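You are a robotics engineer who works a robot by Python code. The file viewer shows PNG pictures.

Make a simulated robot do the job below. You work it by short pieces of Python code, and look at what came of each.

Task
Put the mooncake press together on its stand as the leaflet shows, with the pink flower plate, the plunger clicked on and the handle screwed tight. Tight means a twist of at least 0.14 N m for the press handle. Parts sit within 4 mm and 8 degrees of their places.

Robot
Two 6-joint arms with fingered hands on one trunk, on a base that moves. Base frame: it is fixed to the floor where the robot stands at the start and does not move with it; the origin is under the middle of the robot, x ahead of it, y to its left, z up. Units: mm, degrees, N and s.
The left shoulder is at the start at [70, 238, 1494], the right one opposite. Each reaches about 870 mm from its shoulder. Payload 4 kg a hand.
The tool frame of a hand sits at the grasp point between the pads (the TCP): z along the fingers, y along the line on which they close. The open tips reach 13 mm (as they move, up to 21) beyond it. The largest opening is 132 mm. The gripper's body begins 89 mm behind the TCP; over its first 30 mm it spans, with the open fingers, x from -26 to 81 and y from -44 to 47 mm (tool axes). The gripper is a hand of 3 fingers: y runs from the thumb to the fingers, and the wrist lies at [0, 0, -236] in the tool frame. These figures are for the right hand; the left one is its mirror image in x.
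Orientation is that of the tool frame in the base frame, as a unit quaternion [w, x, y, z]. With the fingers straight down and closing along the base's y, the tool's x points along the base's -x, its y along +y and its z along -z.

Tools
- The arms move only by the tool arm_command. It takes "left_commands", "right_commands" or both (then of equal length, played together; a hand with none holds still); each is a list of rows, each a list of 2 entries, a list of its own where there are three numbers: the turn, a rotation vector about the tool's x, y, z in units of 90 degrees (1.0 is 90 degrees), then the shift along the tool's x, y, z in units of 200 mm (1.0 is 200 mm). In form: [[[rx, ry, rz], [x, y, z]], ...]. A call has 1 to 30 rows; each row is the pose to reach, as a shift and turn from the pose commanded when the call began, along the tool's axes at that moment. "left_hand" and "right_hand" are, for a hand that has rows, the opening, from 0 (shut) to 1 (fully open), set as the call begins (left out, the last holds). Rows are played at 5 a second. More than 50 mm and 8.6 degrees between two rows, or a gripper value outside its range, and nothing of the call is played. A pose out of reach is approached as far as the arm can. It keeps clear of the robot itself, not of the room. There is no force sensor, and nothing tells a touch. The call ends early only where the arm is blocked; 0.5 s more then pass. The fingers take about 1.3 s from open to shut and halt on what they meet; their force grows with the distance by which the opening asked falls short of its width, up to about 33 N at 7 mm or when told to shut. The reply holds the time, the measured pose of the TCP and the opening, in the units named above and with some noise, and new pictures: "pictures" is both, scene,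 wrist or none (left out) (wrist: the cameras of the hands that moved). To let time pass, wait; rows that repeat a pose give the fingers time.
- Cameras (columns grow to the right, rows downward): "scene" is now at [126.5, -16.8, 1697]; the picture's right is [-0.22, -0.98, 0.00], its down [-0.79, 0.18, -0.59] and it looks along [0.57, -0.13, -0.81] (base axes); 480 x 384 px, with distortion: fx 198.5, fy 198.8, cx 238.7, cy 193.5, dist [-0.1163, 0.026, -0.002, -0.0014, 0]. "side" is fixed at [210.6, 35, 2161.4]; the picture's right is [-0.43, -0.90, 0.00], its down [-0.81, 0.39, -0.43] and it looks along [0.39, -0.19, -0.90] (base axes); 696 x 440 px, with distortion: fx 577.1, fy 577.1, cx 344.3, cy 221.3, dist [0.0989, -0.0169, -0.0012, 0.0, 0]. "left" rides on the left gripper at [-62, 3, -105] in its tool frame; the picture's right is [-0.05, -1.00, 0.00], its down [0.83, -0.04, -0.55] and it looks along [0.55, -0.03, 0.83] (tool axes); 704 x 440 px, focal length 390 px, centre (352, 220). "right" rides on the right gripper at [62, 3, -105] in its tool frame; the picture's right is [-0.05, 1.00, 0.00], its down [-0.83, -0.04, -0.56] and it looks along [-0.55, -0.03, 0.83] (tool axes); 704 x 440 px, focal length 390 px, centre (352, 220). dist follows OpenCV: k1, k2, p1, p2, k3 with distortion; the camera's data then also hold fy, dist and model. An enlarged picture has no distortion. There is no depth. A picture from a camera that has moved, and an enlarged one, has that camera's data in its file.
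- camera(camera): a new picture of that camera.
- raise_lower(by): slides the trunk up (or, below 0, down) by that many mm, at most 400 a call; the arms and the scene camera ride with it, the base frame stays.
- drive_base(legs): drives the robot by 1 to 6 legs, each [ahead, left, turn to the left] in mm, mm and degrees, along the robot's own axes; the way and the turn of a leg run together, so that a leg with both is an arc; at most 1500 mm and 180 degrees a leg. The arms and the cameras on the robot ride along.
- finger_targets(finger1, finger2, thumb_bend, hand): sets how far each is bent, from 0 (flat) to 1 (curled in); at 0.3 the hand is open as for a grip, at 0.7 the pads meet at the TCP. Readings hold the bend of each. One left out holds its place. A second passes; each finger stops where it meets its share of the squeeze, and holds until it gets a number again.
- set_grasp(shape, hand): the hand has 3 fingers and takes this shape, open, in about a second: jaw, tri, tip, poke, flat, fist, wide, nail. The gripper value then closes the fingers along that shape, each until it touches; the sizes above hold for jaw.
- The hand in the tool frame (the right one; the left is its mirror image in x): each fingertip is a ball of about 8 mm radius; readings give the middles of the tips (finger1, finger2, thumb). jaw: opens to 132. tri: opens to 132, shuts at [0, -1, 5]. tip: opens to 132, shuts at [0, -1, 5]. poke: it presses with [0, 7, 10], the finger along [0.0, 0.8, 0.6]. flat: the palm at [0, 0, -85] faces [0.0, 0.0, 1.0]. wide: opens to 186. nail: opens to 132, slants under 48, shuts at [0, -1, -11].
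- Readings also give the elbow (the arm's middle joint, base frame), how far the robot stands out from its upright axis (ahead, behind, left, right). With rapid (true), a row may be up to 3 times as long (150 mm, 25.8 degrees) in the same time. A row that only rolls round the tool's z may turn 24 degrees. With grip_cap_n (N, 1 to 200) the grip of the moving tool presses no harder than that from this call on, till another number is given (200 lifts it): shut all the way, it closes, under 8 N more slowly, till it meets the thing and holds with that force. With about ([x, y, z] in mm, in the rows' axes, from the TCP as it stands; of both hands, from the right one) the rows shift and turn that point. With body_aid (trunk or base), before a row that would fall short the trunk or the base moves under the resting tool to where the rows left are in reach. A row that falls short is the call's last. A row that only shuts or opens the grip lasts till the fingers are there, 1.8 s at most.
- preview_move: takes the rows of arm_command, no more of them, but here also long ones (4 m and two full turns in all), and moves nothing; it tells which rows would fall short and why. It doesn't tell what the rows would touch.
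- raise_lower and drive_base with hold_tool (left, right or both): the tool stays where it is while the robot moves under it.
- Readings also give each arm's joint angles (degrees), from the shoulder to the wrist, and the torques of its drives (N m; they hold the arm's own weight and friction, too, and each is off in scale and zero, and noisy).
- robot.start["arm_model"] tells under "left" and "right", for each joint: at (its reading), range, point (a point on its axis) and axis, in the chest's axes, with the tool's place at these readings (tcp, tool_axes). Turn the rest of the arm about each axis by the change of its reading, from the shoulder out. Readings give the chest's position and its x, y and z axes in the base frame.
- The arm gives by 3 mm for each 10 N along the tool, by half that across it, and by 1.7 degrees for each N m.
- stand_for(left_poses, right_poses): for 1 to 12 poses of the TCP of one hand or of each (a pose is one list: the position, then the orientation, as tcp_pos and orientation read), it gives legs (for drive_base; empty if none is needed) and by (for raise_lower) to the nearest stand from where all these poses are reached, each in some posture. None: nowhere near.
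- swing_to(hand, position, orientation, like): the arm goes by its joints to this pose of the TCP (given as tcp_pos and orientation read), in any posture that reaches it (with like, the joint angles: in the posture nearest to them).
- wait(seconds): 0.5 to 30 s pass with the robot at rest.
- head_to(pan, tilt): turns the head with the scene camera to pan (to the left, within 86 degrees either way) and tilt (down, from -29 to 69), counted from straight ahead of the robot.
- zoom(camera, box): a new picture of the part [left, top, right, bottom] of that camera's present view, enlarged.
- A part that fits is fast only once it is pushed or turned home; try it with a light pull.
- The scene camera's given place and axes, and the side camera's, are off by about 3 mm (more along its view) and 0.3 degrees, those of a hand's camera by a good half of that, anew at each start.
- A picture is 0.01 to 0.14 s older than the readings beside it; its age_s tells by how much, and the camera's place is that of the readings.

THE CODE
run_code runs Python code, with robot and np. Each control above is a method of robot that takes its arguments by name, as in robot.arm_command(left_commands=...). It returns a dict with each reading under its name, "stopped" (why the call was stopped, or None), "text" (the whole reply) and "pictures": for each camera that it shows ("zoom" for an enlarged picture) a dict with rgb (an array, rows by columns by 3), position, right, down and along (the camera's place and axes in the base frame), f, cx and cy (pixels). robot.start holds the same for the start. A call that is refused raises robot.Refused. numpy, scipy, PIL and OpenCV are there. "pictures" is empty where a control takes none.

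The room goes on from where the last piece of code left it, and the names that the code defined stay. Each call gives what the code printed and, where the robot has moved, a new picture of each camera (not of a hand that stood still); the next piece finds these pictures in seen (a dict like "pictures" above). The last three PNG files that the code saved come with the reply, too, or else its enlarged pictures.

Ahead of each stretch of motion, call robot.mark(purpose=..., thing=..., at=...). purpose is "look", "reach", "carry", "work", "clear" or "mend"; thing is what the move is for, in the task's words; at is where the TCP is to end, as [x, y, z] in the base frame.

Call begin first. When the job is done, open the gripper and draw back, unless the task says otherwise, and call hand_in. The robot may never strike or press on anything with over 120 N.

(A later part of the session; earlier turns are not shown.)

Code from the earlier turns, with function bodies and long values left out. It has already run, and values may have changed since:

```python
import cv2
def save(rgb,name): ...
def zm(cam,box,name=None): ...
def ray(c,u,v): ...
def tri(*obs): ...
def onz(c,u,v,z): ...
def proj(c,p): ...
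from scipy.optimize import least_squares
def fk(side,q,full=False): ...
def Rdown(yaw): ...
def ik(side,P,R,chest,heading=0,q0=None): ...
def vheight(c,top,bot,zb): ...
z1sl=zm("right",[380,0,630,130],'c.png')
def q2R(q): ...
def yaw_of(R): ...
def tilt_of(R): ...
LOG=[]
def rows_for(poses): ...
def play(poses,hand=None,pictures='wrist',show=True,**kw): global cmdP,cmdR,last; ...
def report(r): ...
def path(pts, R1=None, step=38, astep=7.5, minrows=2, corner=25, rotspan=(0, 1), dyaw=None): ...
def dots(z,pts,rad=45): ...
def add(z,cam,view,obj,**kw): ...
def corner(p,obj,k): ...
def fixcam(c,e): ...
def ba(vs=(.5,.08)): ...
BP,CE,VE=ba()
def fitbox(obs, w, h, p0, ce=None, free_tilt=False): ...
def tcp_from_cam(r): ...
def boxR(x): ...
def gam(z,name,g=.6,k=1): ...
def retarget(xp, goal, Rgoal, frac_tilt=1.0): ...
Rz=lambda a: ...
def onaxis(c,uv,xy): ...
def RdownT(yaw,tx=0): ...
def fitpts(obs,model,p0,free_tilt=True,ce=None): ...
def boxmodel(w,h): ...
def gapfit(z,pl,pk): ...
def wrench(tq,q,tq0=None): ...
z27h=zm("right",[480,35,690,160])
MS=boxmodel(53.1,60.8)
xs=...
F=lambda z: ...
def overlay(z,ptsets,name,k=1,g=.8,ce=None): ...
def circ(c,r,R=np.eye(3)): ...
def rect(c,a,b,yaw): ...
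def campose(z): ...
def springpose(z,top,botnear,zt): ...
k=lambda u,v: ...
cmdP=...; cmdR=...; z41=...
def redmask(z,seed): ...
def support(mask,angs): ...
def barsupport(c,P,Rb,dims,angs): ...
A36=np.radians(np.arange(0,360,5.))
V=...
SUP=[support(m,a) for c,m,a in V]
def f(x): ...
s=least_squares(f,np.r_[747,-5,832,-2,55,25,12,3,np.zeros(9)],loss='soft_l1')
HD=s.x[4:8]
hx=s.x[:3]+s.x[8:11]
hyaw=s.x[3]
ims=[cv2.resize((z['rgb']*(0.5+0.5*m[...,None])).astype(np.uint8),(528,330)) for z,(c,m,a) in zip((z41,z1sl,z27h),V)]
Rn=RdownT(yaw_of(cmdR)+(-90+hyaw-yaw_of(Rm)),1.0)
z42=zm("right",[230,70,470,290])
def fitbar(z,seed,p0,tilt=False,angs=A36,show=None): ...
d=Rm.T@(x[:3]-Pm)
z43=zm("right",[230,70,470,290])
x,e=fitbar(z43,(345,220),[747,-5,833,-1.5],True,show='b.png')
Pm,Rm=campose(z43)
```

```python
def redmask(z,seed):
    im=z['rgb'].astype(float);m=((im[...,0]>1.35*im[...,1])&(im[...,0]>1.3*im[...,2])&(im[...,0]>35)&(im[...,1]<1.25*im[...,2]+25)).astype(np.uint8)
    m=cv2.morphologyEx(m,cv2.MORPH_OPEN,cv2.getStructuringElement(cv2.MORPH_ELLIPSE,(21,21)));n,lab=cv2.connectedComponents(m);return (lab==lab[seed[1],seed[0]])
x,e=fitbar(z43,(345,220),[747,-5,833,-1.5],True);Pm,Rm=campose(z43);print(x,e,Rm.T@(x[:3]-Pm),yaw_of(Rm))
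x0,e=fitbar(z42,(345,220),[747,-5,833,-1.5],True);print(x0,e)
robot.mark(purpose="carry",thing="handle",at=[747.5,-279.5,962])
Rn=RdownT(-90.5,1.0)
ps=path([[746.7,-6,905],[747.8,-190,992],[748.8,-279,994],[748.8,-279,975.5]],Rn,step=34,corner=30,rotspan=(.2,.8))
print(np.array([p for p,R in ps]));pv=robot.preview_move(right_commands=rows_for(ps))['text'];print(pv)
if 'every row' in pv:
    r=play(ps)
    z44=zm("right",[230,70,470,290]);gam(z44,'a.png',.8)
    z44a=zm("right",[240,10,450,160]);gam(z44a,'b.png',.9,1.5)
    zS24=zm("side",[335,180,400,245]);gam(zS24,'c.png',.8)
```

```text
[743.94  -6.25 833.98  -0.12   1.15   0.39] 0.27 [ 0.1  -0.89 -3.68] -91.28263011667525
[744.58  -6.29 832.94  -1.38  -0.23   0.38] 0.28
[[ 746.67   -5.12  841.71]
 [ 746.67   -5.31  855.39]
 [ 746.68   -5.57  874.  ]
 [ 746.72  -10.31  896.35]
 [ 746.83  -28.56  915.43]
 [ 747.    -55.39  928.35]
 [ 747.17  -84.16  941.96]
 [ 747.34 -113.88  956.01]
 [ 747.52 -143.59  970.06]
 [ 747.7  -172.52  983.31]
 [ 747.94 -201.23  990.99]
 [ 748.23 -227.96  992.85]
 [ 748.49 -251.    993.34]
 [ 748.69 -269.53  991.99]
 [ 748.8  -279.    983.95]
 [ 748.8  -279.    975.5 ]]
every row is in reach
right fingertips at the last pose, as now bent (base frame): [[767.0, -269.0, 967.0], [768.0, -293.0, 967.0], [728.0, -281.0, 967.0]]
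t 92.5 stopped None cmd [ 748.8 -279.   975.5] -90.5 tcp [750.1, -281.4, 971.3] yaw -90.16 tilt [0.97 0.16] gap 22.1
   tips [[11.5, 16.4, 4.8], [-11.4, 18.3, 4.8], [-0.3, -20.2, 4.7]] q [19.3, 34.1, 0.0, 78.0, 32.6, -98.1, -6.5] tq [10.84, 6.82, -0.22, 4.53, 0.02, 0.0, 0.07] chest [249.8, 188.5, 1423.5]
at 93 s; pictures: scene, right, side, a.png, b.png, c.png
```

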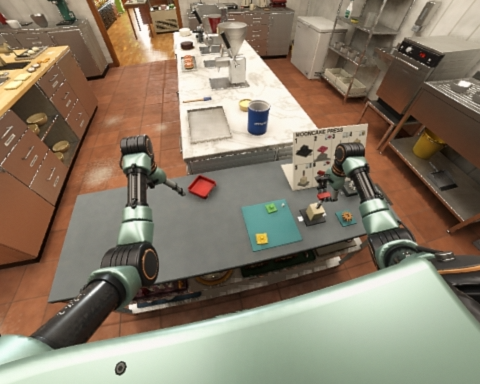

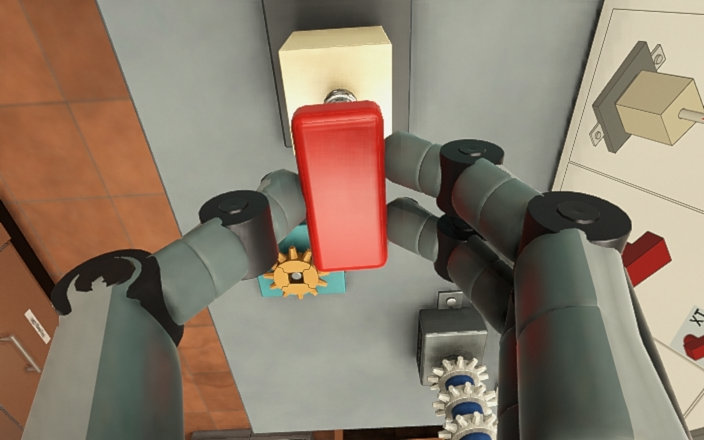

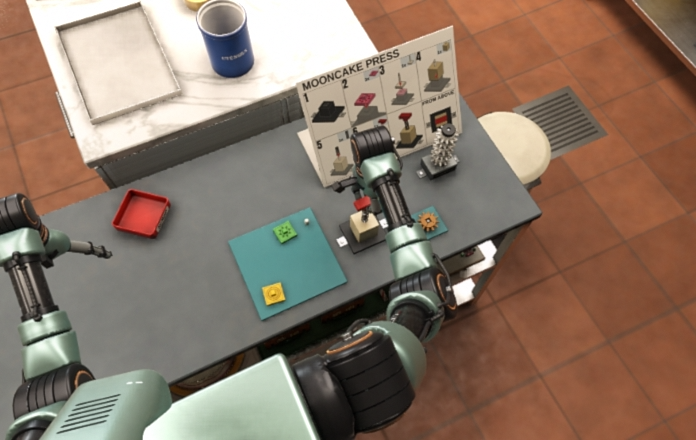

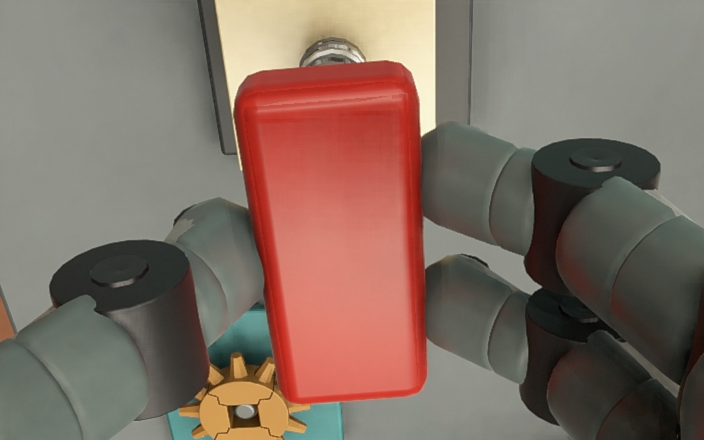

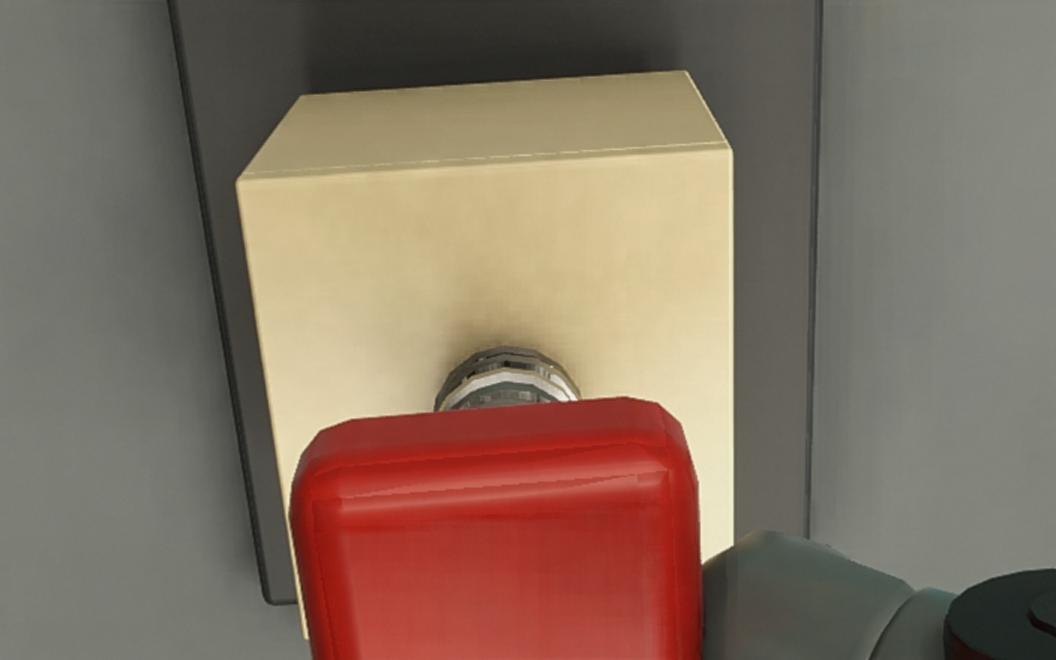

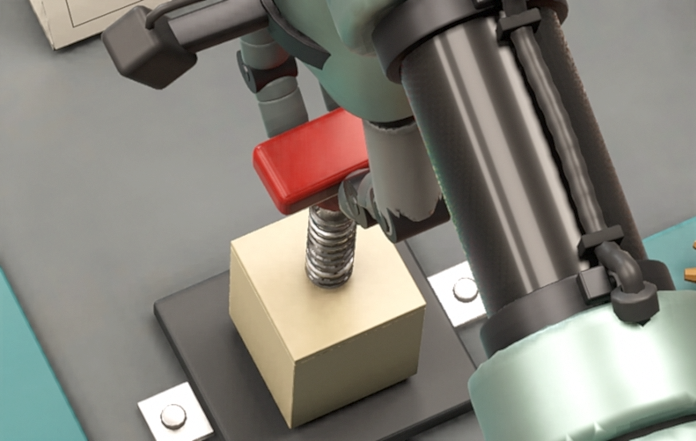

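```python
xs4,e=fitpts([(z44a,dict(tnl=k(235,182),tfl=k(734,149),bnl=k(302,96),bfl=k(686,70),tnr=k(304,639)))],MS,[747,-279,815,0],False);print('sleeve',xs4,e)
xh,e=fitbar(z44,(345,220),[749,-281,975,0],True);Pm,Rm=campose(z44);print('bar',xh,e,Rm.T@(xh[:3]-Pm))
tipw=xs4[:3]+[0.1,-0.55,128.0];hub=xh[:3]+boxR(xh)@[0,0,-26.3];print('tip',tipw,'hub',hub,'d',tipw-hub)
zC24=zm("scene",[303,188,339,217]);gam(zC24,'a.png',.7,2)
# cross-check: side camera, same offsets for sleeve and bar
xs5,e=fitpts([(zS24,dict(tfl=(230,241),tnl=(296,361),tnr=(425,306),bnl=(292,427),bnr=(416,374)))],MS,xs4,False,ce=CE['side']);print('side sleeve',xs5,e)
c=fixcam(zS24,CE['side']);dd=np.mean([np.array(uv)-proj(c,xs4[:3]+MS[kk]) for kk,uv in dict(tfl=(230,241),tnl=(296,361),tnr=(425,306),bnl=(292,427),bnr=(416,374)).items()],0);print(dd)
m=redmask(zS24,(300,160));an=np.radians(np.r_[90:250:15.]);print((barsupport(c,xh[:3],boxR(xh),HD,an)+dd[0]*np.cos(an)+dd[1]*np.sin(an)-support(m,an)))
```

```text
sleeve [ 745.41 -280.44  815.63    0.01] 0.92
bar [ 748.22 -281.64  974.16    0.82    0.1     0.17] 0.64 [ 0.19 -0.85 -3.95]
tip [ 745.51 -280.99  943.63] hub [ 748.14 -281.59  947.86] d [-2.63  0.6  -4.23]
side sleeve [ 750.56 -281.01  807.41   -0.17] 1.08
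[-5.72 -2.72]
[-0.2  -0.09 -0.38 -0.35 -0.75 -0.61 -0.62 -0.96 -0.28  0.72  0.22]
at 93 s; pictures: a.png
```

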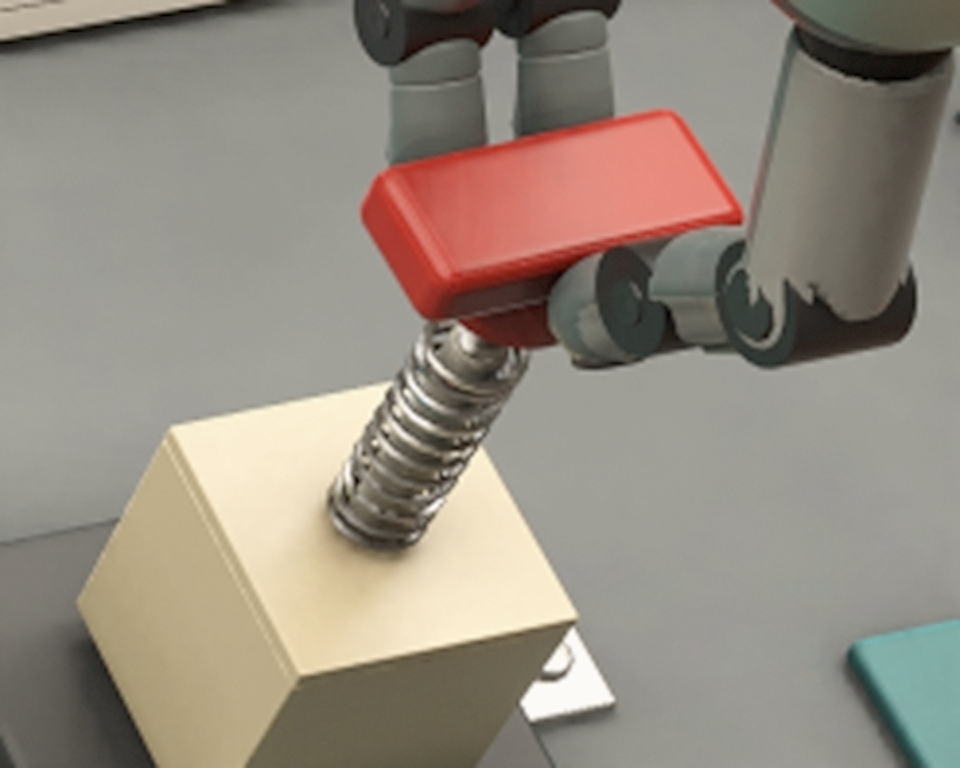

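```python
d=tipw-hub;p0=cmdP.copy()
free2=np.array([10.9,6.6,0,4.7,0,0,0])
r=play([(p0+[d[0]*.8,d[1],-0.8],cmdR),(p0+[d[0],d[1],-2],cmdR),(p0+[d[0],d[1],-3.5],cmdR),(p0+[d[0],d[1],-5.5],cmdR),(p0+[d[0],d[1],-7.5],cmdR)])
print(wrench(LOG[-1]['tq'],LOG[-1]['q'],free2))
z45=zm("right",[230,70,470,290])
z45a=zm("right",[240,10,450,160]);gam(z45a,'a.png',.9,1.5)
zS25=zm("side",[335,180,400,245]);gam(zS25,'b.png',.8)
zC25=zm("scene",[303,188,339,217]);gam(zC25,'c.png',.7,2)
xh,e=fitbar(z45,(345,220),[747,-281,968,0],True);Pm,Rm=campose(z45);print('bar',xh,e,Rm.T@(xh[:3]-Pm))
```

```text
t 93.8 stopped None cmd [ 746.17 -278.4   968.  ] -90.5 tcp [747.1, -281.3, 964.6] yaw -90.16 tilt [0.97 0.16] gap 22.1
   tips [[11.5, 16.4, 4.8], [-11.4, 18.3, 4.8], [-0.3, -20.2, 4.7]] q [18.5, 33.9, 0.0, 78.0, 32.5, -97.3, -6.5] tq [10.69, 7.25, 0.07, 5.14, -0.03, 0.08, -0.02] chest [249.9, 188.5, 1423.5]
[ 0.87  0.41 -1.11]
bar [ 746.49 -279.76  968.01    0.89    0.37    0.21] 0.34 [ 0.24 -0.83 -4.12]
at 94 s; pictures: scene, right, side, a.png, b.png, c.png
```

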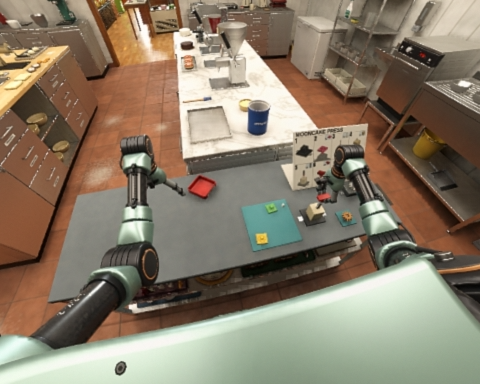

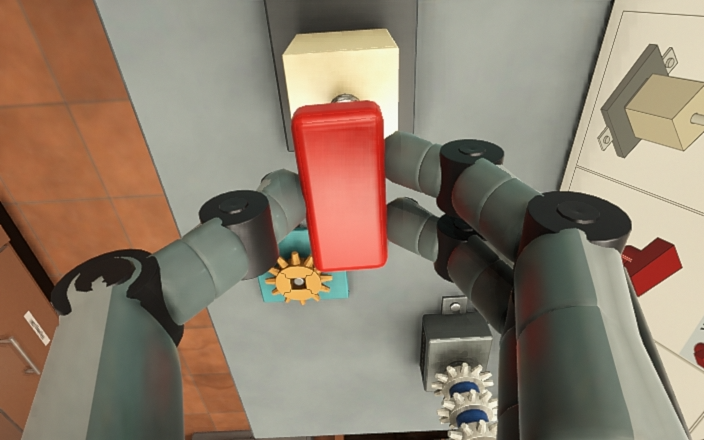

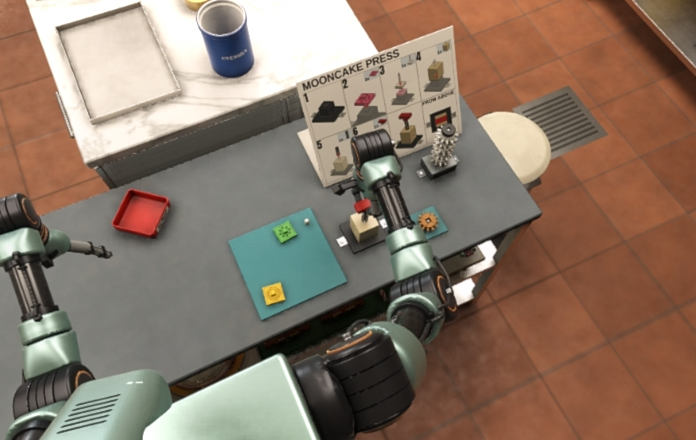

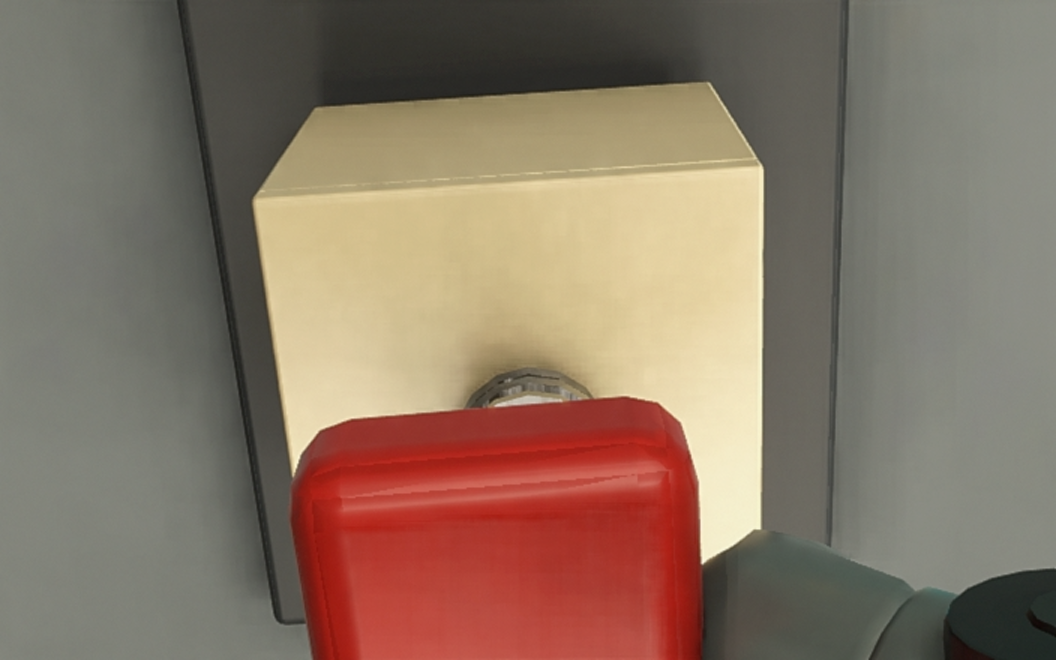

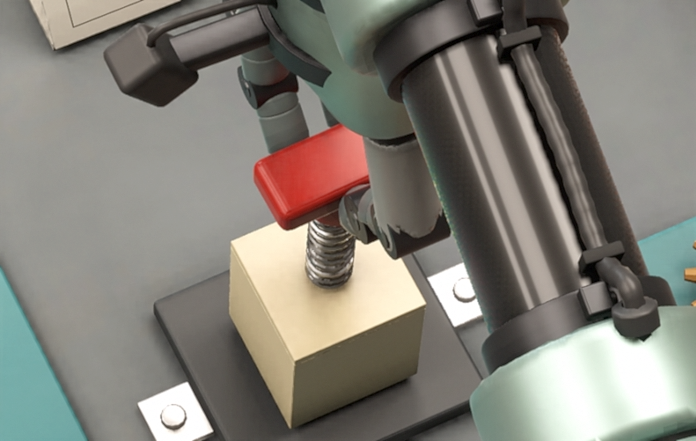

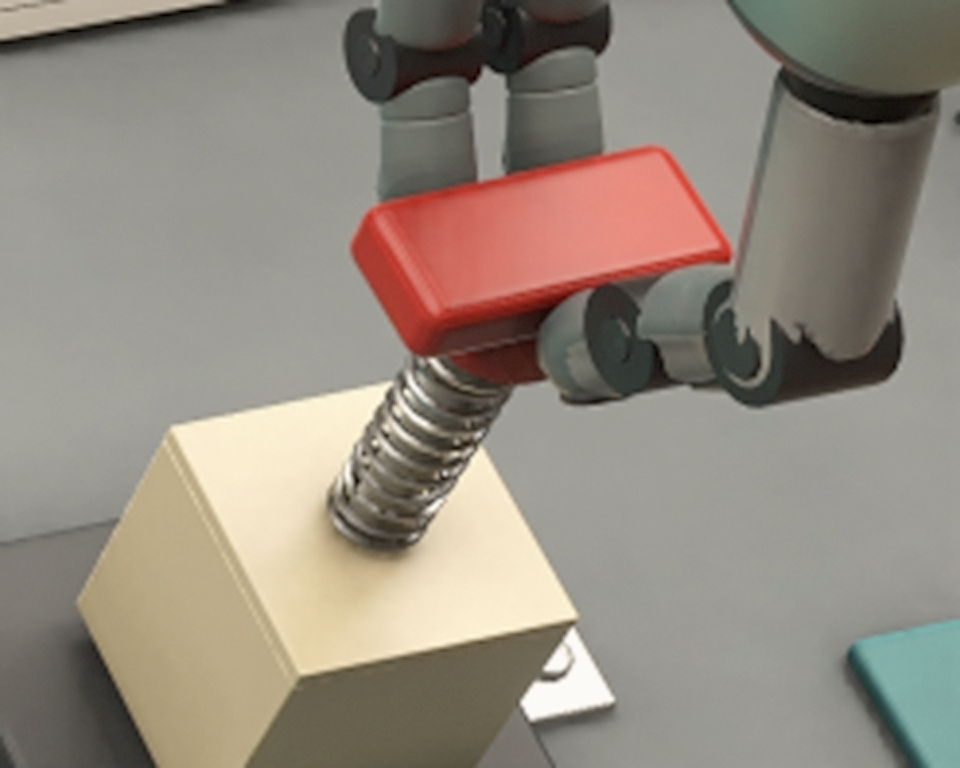

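```python
xs6,e=fitpts([(z45a,dict(tnl=k(252,200),tfl=k(764,166),bnl=k(316,107),bfl=k(710,82)))],MS,[747,-279,815,0],False);print('sleeve',xs6,e)
tipw=xs6[:3]+[0.1,-0.55,128.0];hub=xh[:3]+boxR(xh)@[0,0,-26.3];d=tipw-hub;print('d',d)
dxy=np.clip(d[:2],-.6,.6)*.7
p0=cmdP.copy()
r=play([(p0+[dxy[0],dxy[1],z],cmdR) for z in (-1.3,-2.7,-4)])
print(wrench(LOG[-1]['tq'],LOG[-1]['q'],free2))
z46=zm("right",[230,70,470,290])
z46a=zm("right",[240,10,450,160]);gam(z46a,'a.png',.9,1.5)
zS26=zm("side",[335,180,400,245]);gam(zS26,'b.png',.8)
xh,e=fitbar(z46,(345,220),[747,-281,968,0],True);Pm,Rm=campose(z46);print('bar',xh,e,Rm.T@(xh[:3]-Pm))
```

```text
sleeve [ 746.33 -279.31  815.78    0.03] 0.84
d [ 0.03 -0.28  2.07]
t 94.7 stopped None cmd [ 746.19 -278.6   964.  ] -90.5 tcp [746.5, -279.7, 961.1] yaw -90.32 tilt [ 0.97 -0.  ] gap 22.1
   tips [[11.5, 16.4, 4.8], [-11.4, 18.3, 4.8], [-0.3, -20.2, 4.7]] q [18.5, 33.6, 0.0, 77.4, 32.2, -96.8, -6.7] tq [10.06, 6.94, -0.24, 4.15, -0.01, -0.1, -0.02] chest [249.6, 188.6, 1423.5]
[0.8  0.75 1.02]
bar [ 745.57 -280.52  964.9     0.56    0.75   -0.01] 0.52 [ 0.23 -0.87 -4.39]
at 95 s; pictures: scene, right, side, a.png, b.png
```

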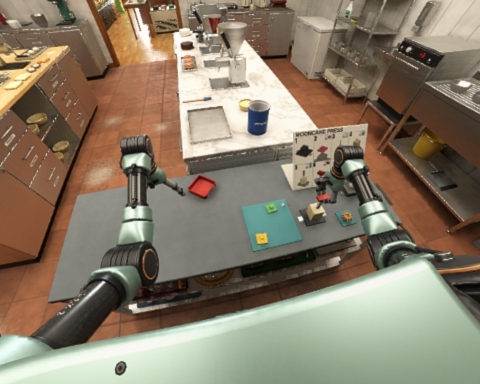

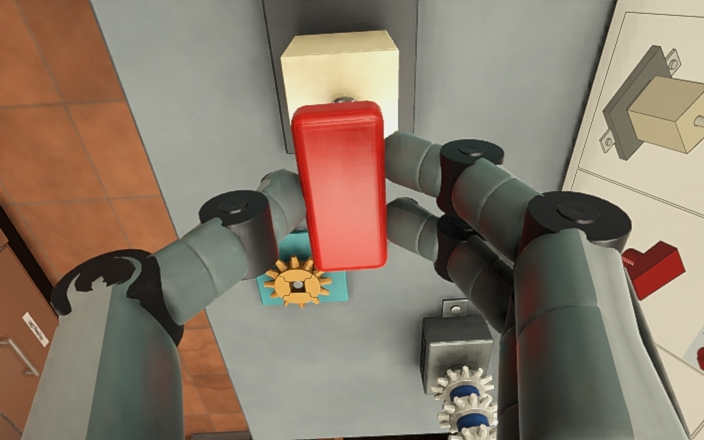

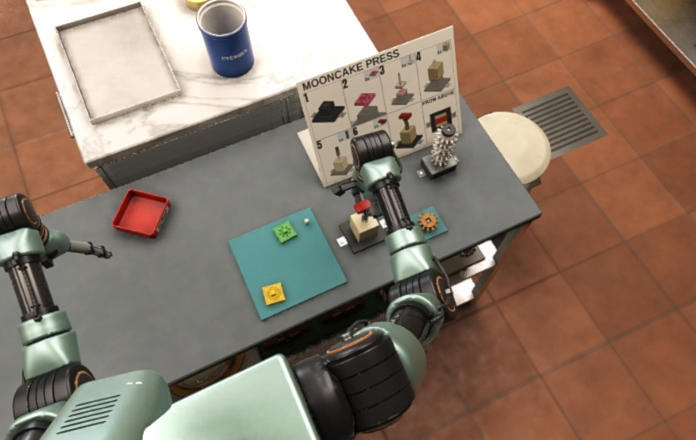

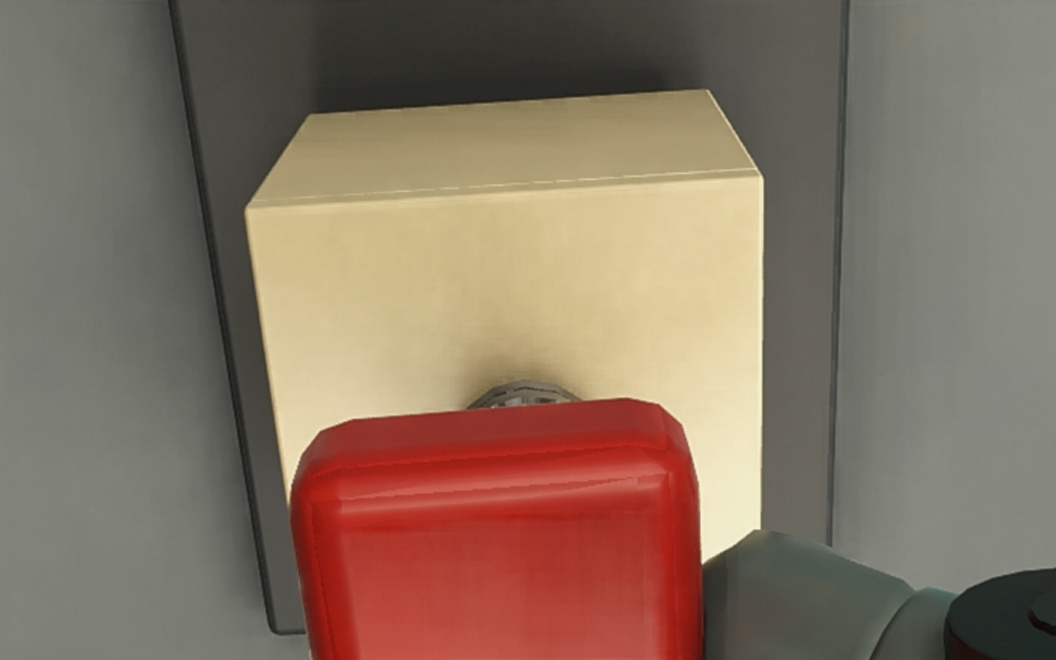

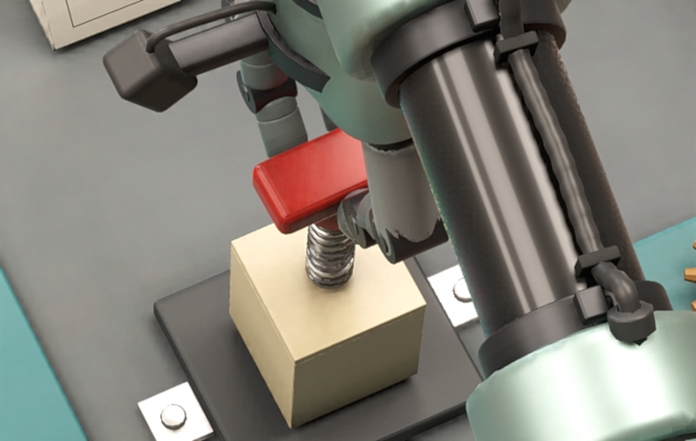

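```python
HOFF=np.array([0.2,-0.85,0.])
def turn_rows(dth,dz=0,step=8.4,pre=None,ease=True):
    P0=cmdP.copy() if pre is None else cmdP+pre
    C=P0+cmdR@HOFF;n=int(np.ceil(abs(dth)/step))+(1 if ease else 0)
    w=np.ones(n)
    if ease and n>2: w[0]=w[-1]=.5
    u=np.cumsum(w)/w.sum()
    rows=[(C+Rz(dth*t)@(P0-C)+[0,0,dz*t],Rz(dth*t)@cmdR) for t in u]
    return ([(P0,cmdR)] if pre is not None else [])+rows
def sleevemask(z):
    im=z['rgb'].astype(float);return (im[...,0]>90)&(im[...,0]-im[...,2]>28)&(im[...,1]>0.78*im[...,0])&(im[...,1]<1.02*im[...,0])
def state(tag='a'):
    global xh,zs_,za_,zb_
    zb_=zm("right",[230,70,470,290]);za_=zm("right",[225,5,465,165]);gam(za_,'a.png',.9,1.5)
    zs_=zm("side",[335,180,400,245]);gam(zs_,'b.png',.8)
    zc=zm("scene",[298,188,338,222]);gam(zc,'c.png',.7,1.5)
    Pm,Rm=campose(zb_);xh,e=fitbar(zb_,(345,220),np.r_[Pm+[0,0,4],yaw_of(Rm)+91],True)
    print('bar',xh,e,'in tool',Rm.T@(xh[:3]-Pm),'rel yaw %.2f'%((xh[3]-yaw_of(Rm)-90+180)%360-180),'F',wrench(LOG[-1]['tq'],LOG[-1]['q'],free2))
robot.mark(purpose="work",thing="handle",at=[747,-280,959])
ps=turn_rows(-88,-0.6,pre=np.array([0,0,-1.5]))
print(robot.preview_move(right_commands=rows_for(ps))['text'])
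r=play(ps);state()
```

```text
every row is in reach
right fingertips at the last pose, as now bent (base frame): [[758.0, -298.0, 953.0], [734.0, -299.0, 953.0], [745.0, -261.0, 954.0]]
t 97.7 stopped None cmd [ 745.16 -279.25  961.9 ] -178.5 tcp [745.8, -281.4, 960.4] yaw -177.82 tilt [ 0.02 -0.8 ] gap 22.1
   tips [[11.5, 16.4, 4.8], [-11.4, 18.3, 4.8], [-0.3, -20.2, 4.7]] q [19.2, 32.9, 0.0, 76.8, 30.4, -97.7, 80.5] tq [8.85, 6.37, -0.07, 2.73, -0.27, 0.11, 0.06] chest [249.5, 188.9, 1423.5]
bar [ 762.45 -289.46 1014.46  -57.73   30.41  -23.12] 12.28 in tool [ 17.12  10.63 -54.59] rel yaw 30.06 F [-0.72  1.94  5.92]
at 98 s; pictures: scene, right, side, a.png, b.png, c.png
```

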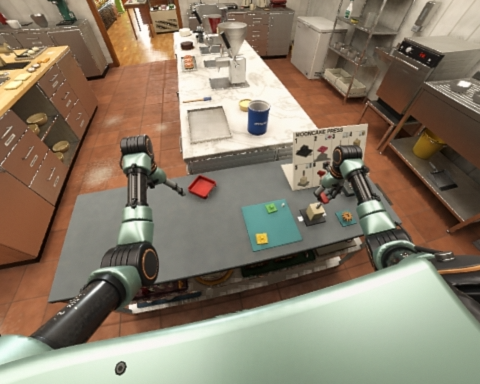

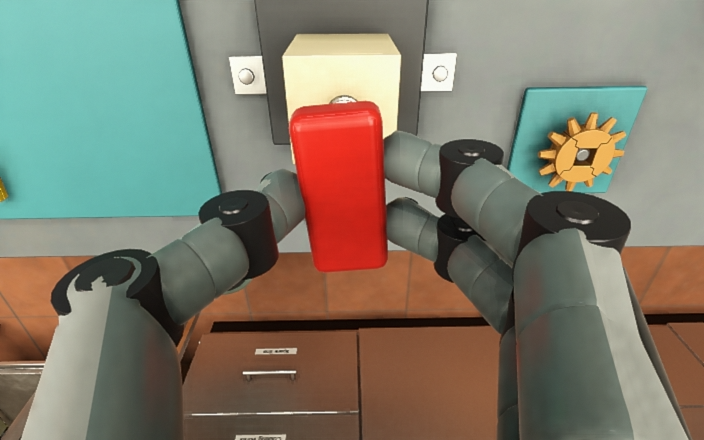

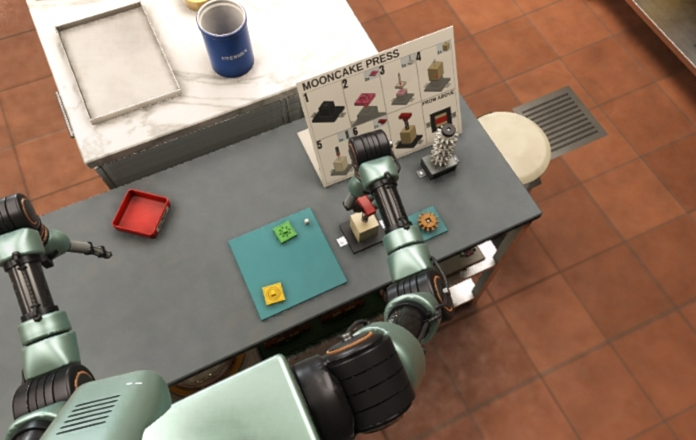

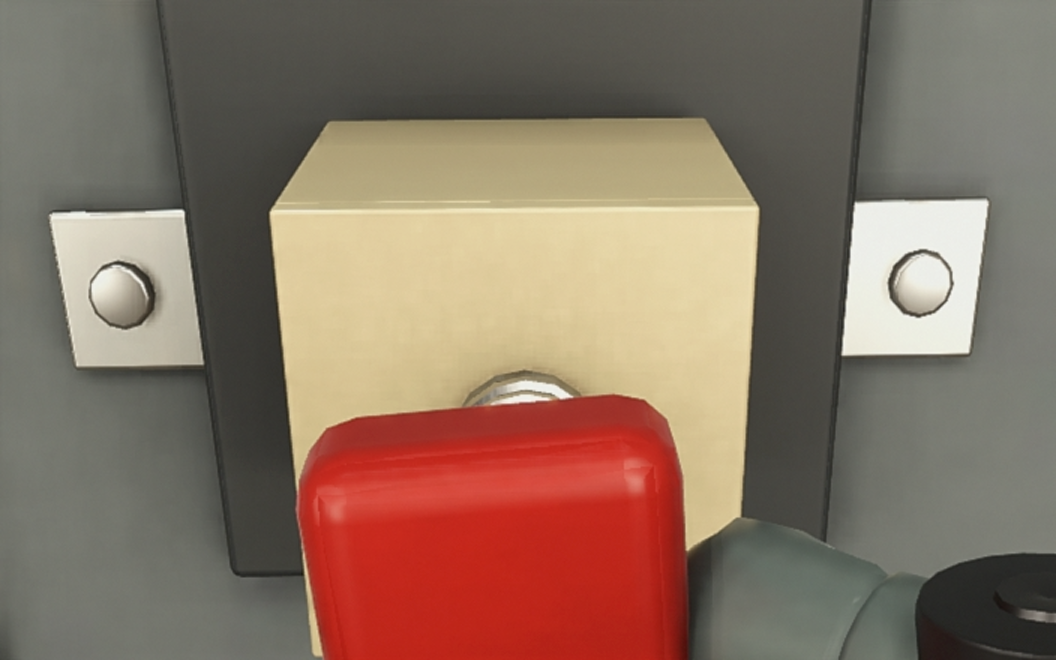

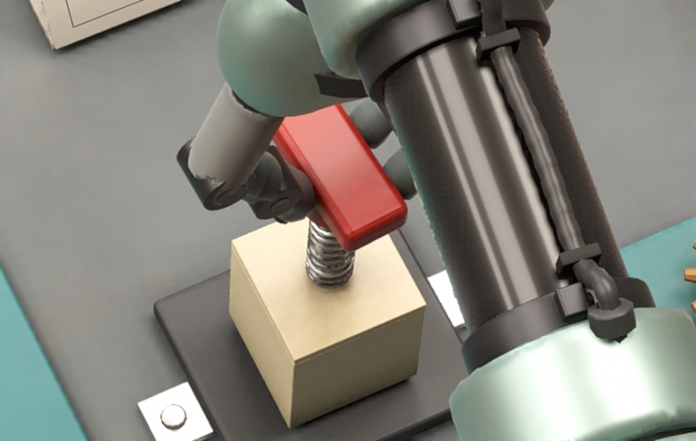

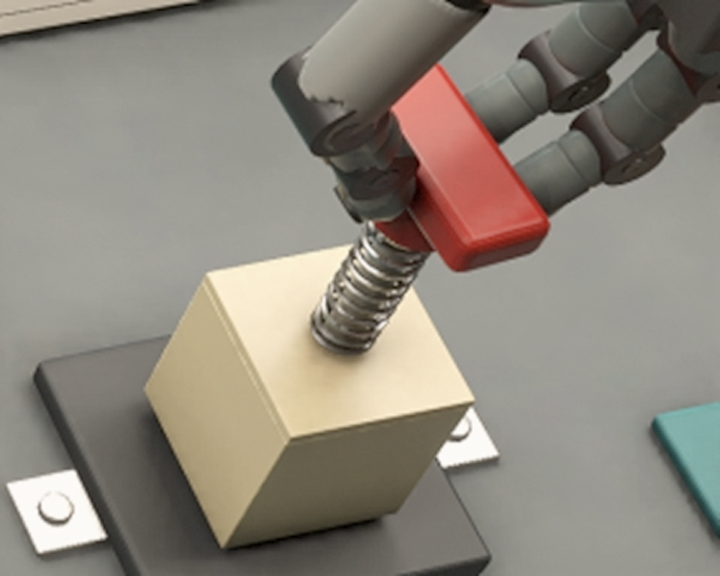

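```python
def redmask(z,seed):
    im=cv2.GaussianBlur(z['rgb'],(3,3),0).astype(float);R_,G_,B_=im[...,0],im[...,1],im[...,2]
    m=((R_>1.35*G_)&(R_>1.3*B_)&(R_>35)&((G_-B_)<0.13*(R_-B_)+6)).astype(np.uint8)
    m=cv2.morphologyEx(m,cv2.MORPH_CLOSE,np.ones((3,3)))
    m=cv2.morphologyEx(m,cv2.MORPH_OPEN,cv2.getStructuringElement(cv2.MORPH_ELLIPSE,(21,21)));n,lab=cv2.connectedComponents(m);return (lab==lab[seed[1],seed[0]])
def edgefit(z,model_edges,x0,ce=None,search=7,iters=3):
    # refine an upright pose by snapping model edges to the strongest colour step
    c=fixcam(z,CE['right'] if ce is None else ce);im=cv2.GaussianBlur(z['rgb'].astype(np.float32),(0,0),.8);x=np.array(x0,float)
    from scipy.ndimage import map_coordinates
    for it in range(iters):
        obs=[]
        for a,b,t0,t1 in model_edges:
            for t in np.linspace(t0,t1,12):
                p=a+(b-a)*t;uv=proj(c,x[:3]+boxR(x)@p);d=proj(c,x[:3]+boxR(x)@(p+(b-a)*.01))-uv;n=np.array([-d[1],d[0]])/np.linalg.norm(d)
                S=search*(3 if it==0 else 1);ss=np.arange(-S,S+.1,.25);pts=uv+ss[:,None]*n
                if pts.min()<1 or pts[:,0].max()>im.shape[1]-2 or pts[:,1].max()>im.shape[0]-2: continue
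                v=np.array([map_coordinates(im[...,ch],[pts[:,1],pts[:,0]],order=1) for ch in range(3)]);g=np.linalg.norm(np.gradient(v,axis=1),axis=0)
                i=np.argmax(g);w=g*(np.abs(ss-ss[i])<1.6);obs.append((p,uv+(w@ss/w.sum())*n,n))
        s=least_squares(lambda x:[(proj(c,x[:3]+boxR(x)@p)-q)@n for p,q,n in obs],x,loss='cauchy',f_scale=.7);x=s.x
    return x,np.median(np.abs(s.fun)).round(2),len(obs)
def sleevefit(z):
    Pm,Rm=campose(z);q=round(yaw_of(Rm)/90)*90;E=[]
    for a,b,t0,t1 in(('bnr','bnl',.08,.92),('bnr','tnr',.15,.85),('bnl','tnl',.15,.85),('tnr','tfr',.05,.45),('tnl','tfl',.05,.45),('tnr','tnl',.1,.9)): E.append((Rz(q)@MS[a],Rz(q)@MS[b],t0,t1))
    C=Pm+Rm@HOFF
    return edgefit(z,E[:5],[C[0],C[1],816,0])
def rel(zb,za):
    Pm,Rm=campose(zb);xh,e=fitbar(zb,(345,220),np.r_[Pm+[0,0,4],yaw_of(Rm)+91],True);xs,e2,n=sleevefit(za)
    print('bar',xh,e,'in tool',Rm.T@(xh[:3]-Pm),'rel yaw %.2f'%((xh[3]-yaw_of(Rm)-90+180)%360-180),'| sleeve',xs,e2,n,'| bar-sleeve',xh[:3]-xs[:3],'tcp-sleeve %.2f'%(Pm[2]-xs[2]))
    return xh,xs
for zb,za in((z44,z44a),(z45,z45a),(z46,z46a),(zb_,za_)): rel(zb,za)
HIST=[(-88,zb_,za_,zs_)]
```

```text
bar [ 748.2  -281.94  973.4     1.14   -0.48   -0.41] 0.45 in tool [-0.12 -0.89 -3.19] rel yaw 1.38 | sleeve [ 745.41 -280.31  815.89    0.13] 0.36 60 | bar-sleeve [  2.79  -1.63 157.51] tcp-sleeve 154.33
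bar [ 746.47 -280.08  967.54    1.19    0.38   -0.26] 0.42 in tool [-0.09 -0.87 -3.65] rel yaw 1.44 | sleeve [ 746.27 -279.25  815.86    0.09] 0.41 60 | bar-sleeve [  0.2   -0.83 151.68] tcp-sleeve 148.04
bar [ 745.52 -280.87  964.24    0.93    0.63   -0.83] 0.36 in tool [-0.13 -0.93 -3.73] rel yaw 1.26 | sleeve [ 745.16 -280.39  816.08   -0.03] 0.32 60 | bar-sleeve [  0.36  -0.48 148.17] tcp-sleeve 144.45
bar [ 744.74 -279.18  964.38  -85.97    0.46   -1.63] 0.34 in tool [-0.07 -1.02 -4.63] rel yaw 1.82 | sleeve [ 744.32 -278.17  816.39   -0.48] 0.32 60 | bar-sleeve [  0.42  -1.01 147.99] tcp-sleeve 143.38
at 98 s; pictures: none, as the robot has not moved
```

```python
def state():
    global zs_,za_,zb_,xh,xs
    zb_=zm("right",[230,70,470,290]);za_=zm("right",[225,5,465,165]);gam(za_,'a.png',.9,1.5)
    zs_=zm("side",[335,180,400,245]);gam(zs_,'b.png',.8)
    zc=zm("scene",[298,188,338,222]);gam(zc,'c.png',.7,1.5)
    xh,xs=rel(zb_,za_);print('F',wrench(LOG[-1]['tq'],LOG[-1]['q'],free2));HIST.append((yaw_of(cmdR),zb_,za_,zs_))
ps=turn_rows(-88,-0.2)
pv=robot.preview_move(right_commands=rows_for(ps))['text'];print(pv)
if 'every row' in pv: r=play(ps);state()
```

```text
every row is in reach
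right fingertips at the last pose, as now bent (base frame): [[729.0, -293.0, 953.0], [726.0, -269.0, 953.0], [765.0, -279.0, 953.0]]
t 100.5 stopped None cmd [ 744.48 -278.24  961.7 ] 93.5 tcp [746.2, -280.0, 961.0] yaw 94.05 tilt [-1.05 -0.12] gap 22.2
   tips [[11.5, 16.4, 4.8], [-11.4, 18.3, 4.8], [-0.3, -20.2, 4.7]] q [20.3, 32.5, 0.0, 75.2, 30.3, -98.6, 167.9] tq [9.62, 6.92, -0.02, 3.21, -0.33, 0.0, 0.08] chest [248.7, 191.0, 1424.1]
bar [ 744.96 -279.36  964.18  185.83   -0.46    0.04] 0.43 in tool [-0.19 -0.91 -4.31] rel yaw 1.86 | sleeve [ 744.62 -277.63  816.86   -1.03] 0.14 60 | bar-sleeve [  0.34  -1.73 147.33] tcp-sleeve 143.03
F [-0.22  1.97  3.69]
at 100 s; pictures: scene, right, side, a.png, b.png, c.png
```

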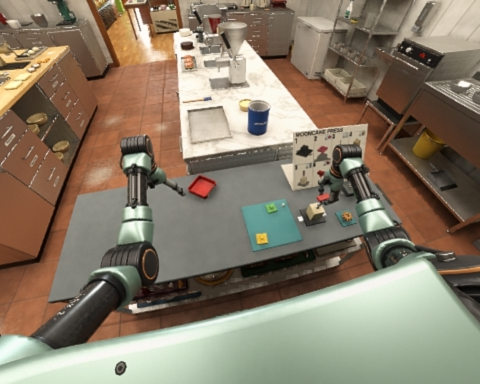

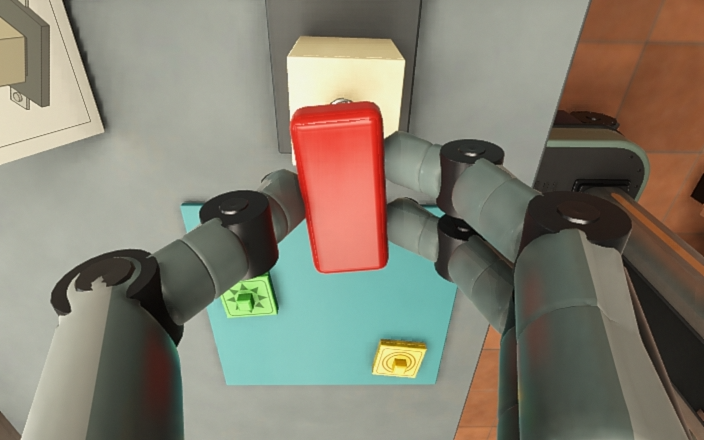

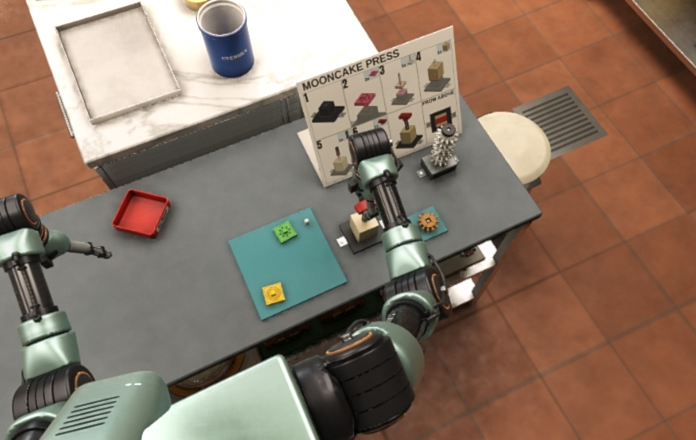

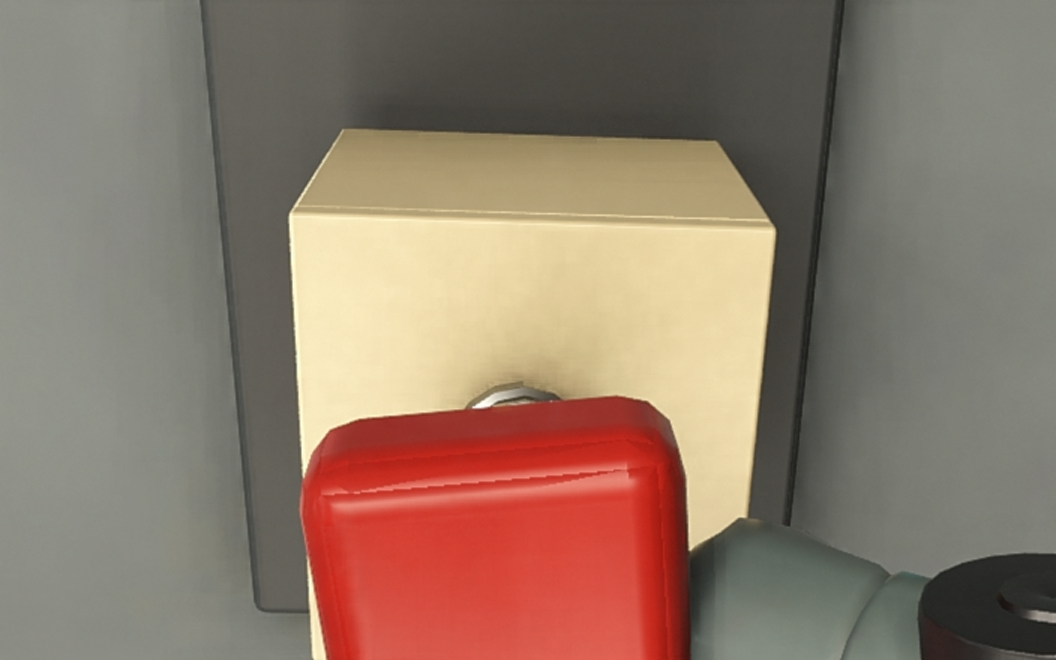

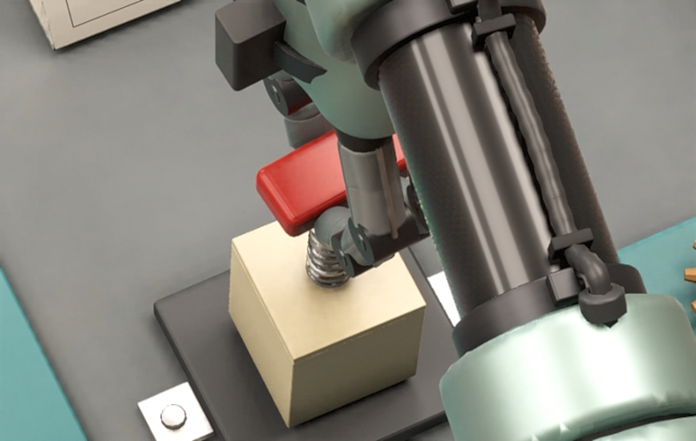

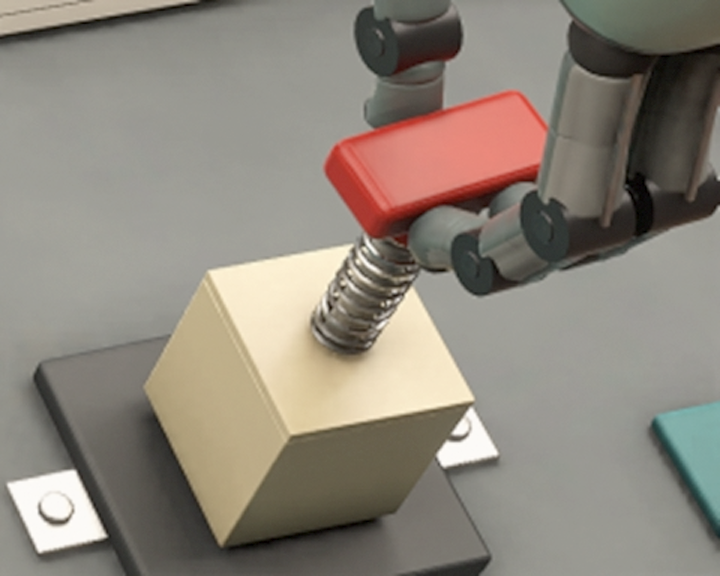

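```python
CX=np.array([745.15,-277.8]);YAW=-266.5
def ease(n):
    w=np.ones(n)
    if n>2: w[0]=w[-1]=.55
    return np.cumsum(w)/w.sum()
def roll_rows(y0,y1,z,step):
    n=int(np.ceil(abs(y1-y0)/step+.9));return [(np.r_[CX,z],Rdown(y0+(y1-y0)*t)) for t in ease(n)]
def regrip(y1,z,cap=14):
    global YAW
    ps=[(cmdP,cmdR),(np.r_[CX,z],Rdown(YAW)),(np.r_[CX,z],Rdown(YAW+4))]+roll_rows(YAW+4,y1,z,23)
    r=play(ps,hand=0.56,show=False,pictures='none');YAW=y1
    if r['stopped']: report(r)
    return r
r=regrip(-85.4,963.1);report(r)
zb_=zm("right",[230,70,470,290]);za_=zm("right",[225,5,465,165]);gam(za_,'a.png',.9,1.5);xh,xs=rel(zb_,za_)
zs_=zm("side",[335,180,400,245]);gam(zs_,'b.png',.8)
```

```text
t 104.4 stopped None cmd [ 745.15 -277.8   963.1 ] -85.4 tcp [743.8, -280.0, 959.3] yaw -84.89 tilt [ 0.08 -0.08] gap 73.0
   tips [[13.3, 45.4, 5.0], [-11.6, 45.5, 4.8], [-0.6, -45.7, 3.8]] q [18.8, 33.2, 0.0, 77.0, 31.4, -97.5, -12.2] tq [10.74, 7.85, -0.05, 4.55, 0.09, 0.08, 0.0] chest [248.8, 188.9, 1425.0]
bar [ 746.29 -280.85  963.16    5.95    0.12   -0.18] 0.31 in tool [-0.43  1.34 -4.32] rel yaw 0.91 | sleeve [ 745.82 -280.11  815.87   -0.92] 0.26 60 | bar-sleeve [  0.47  -0.74 147.28] tcp-sleeve 142.96
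at 104 s; pictures: scene, right, side, a.png, b.png
```

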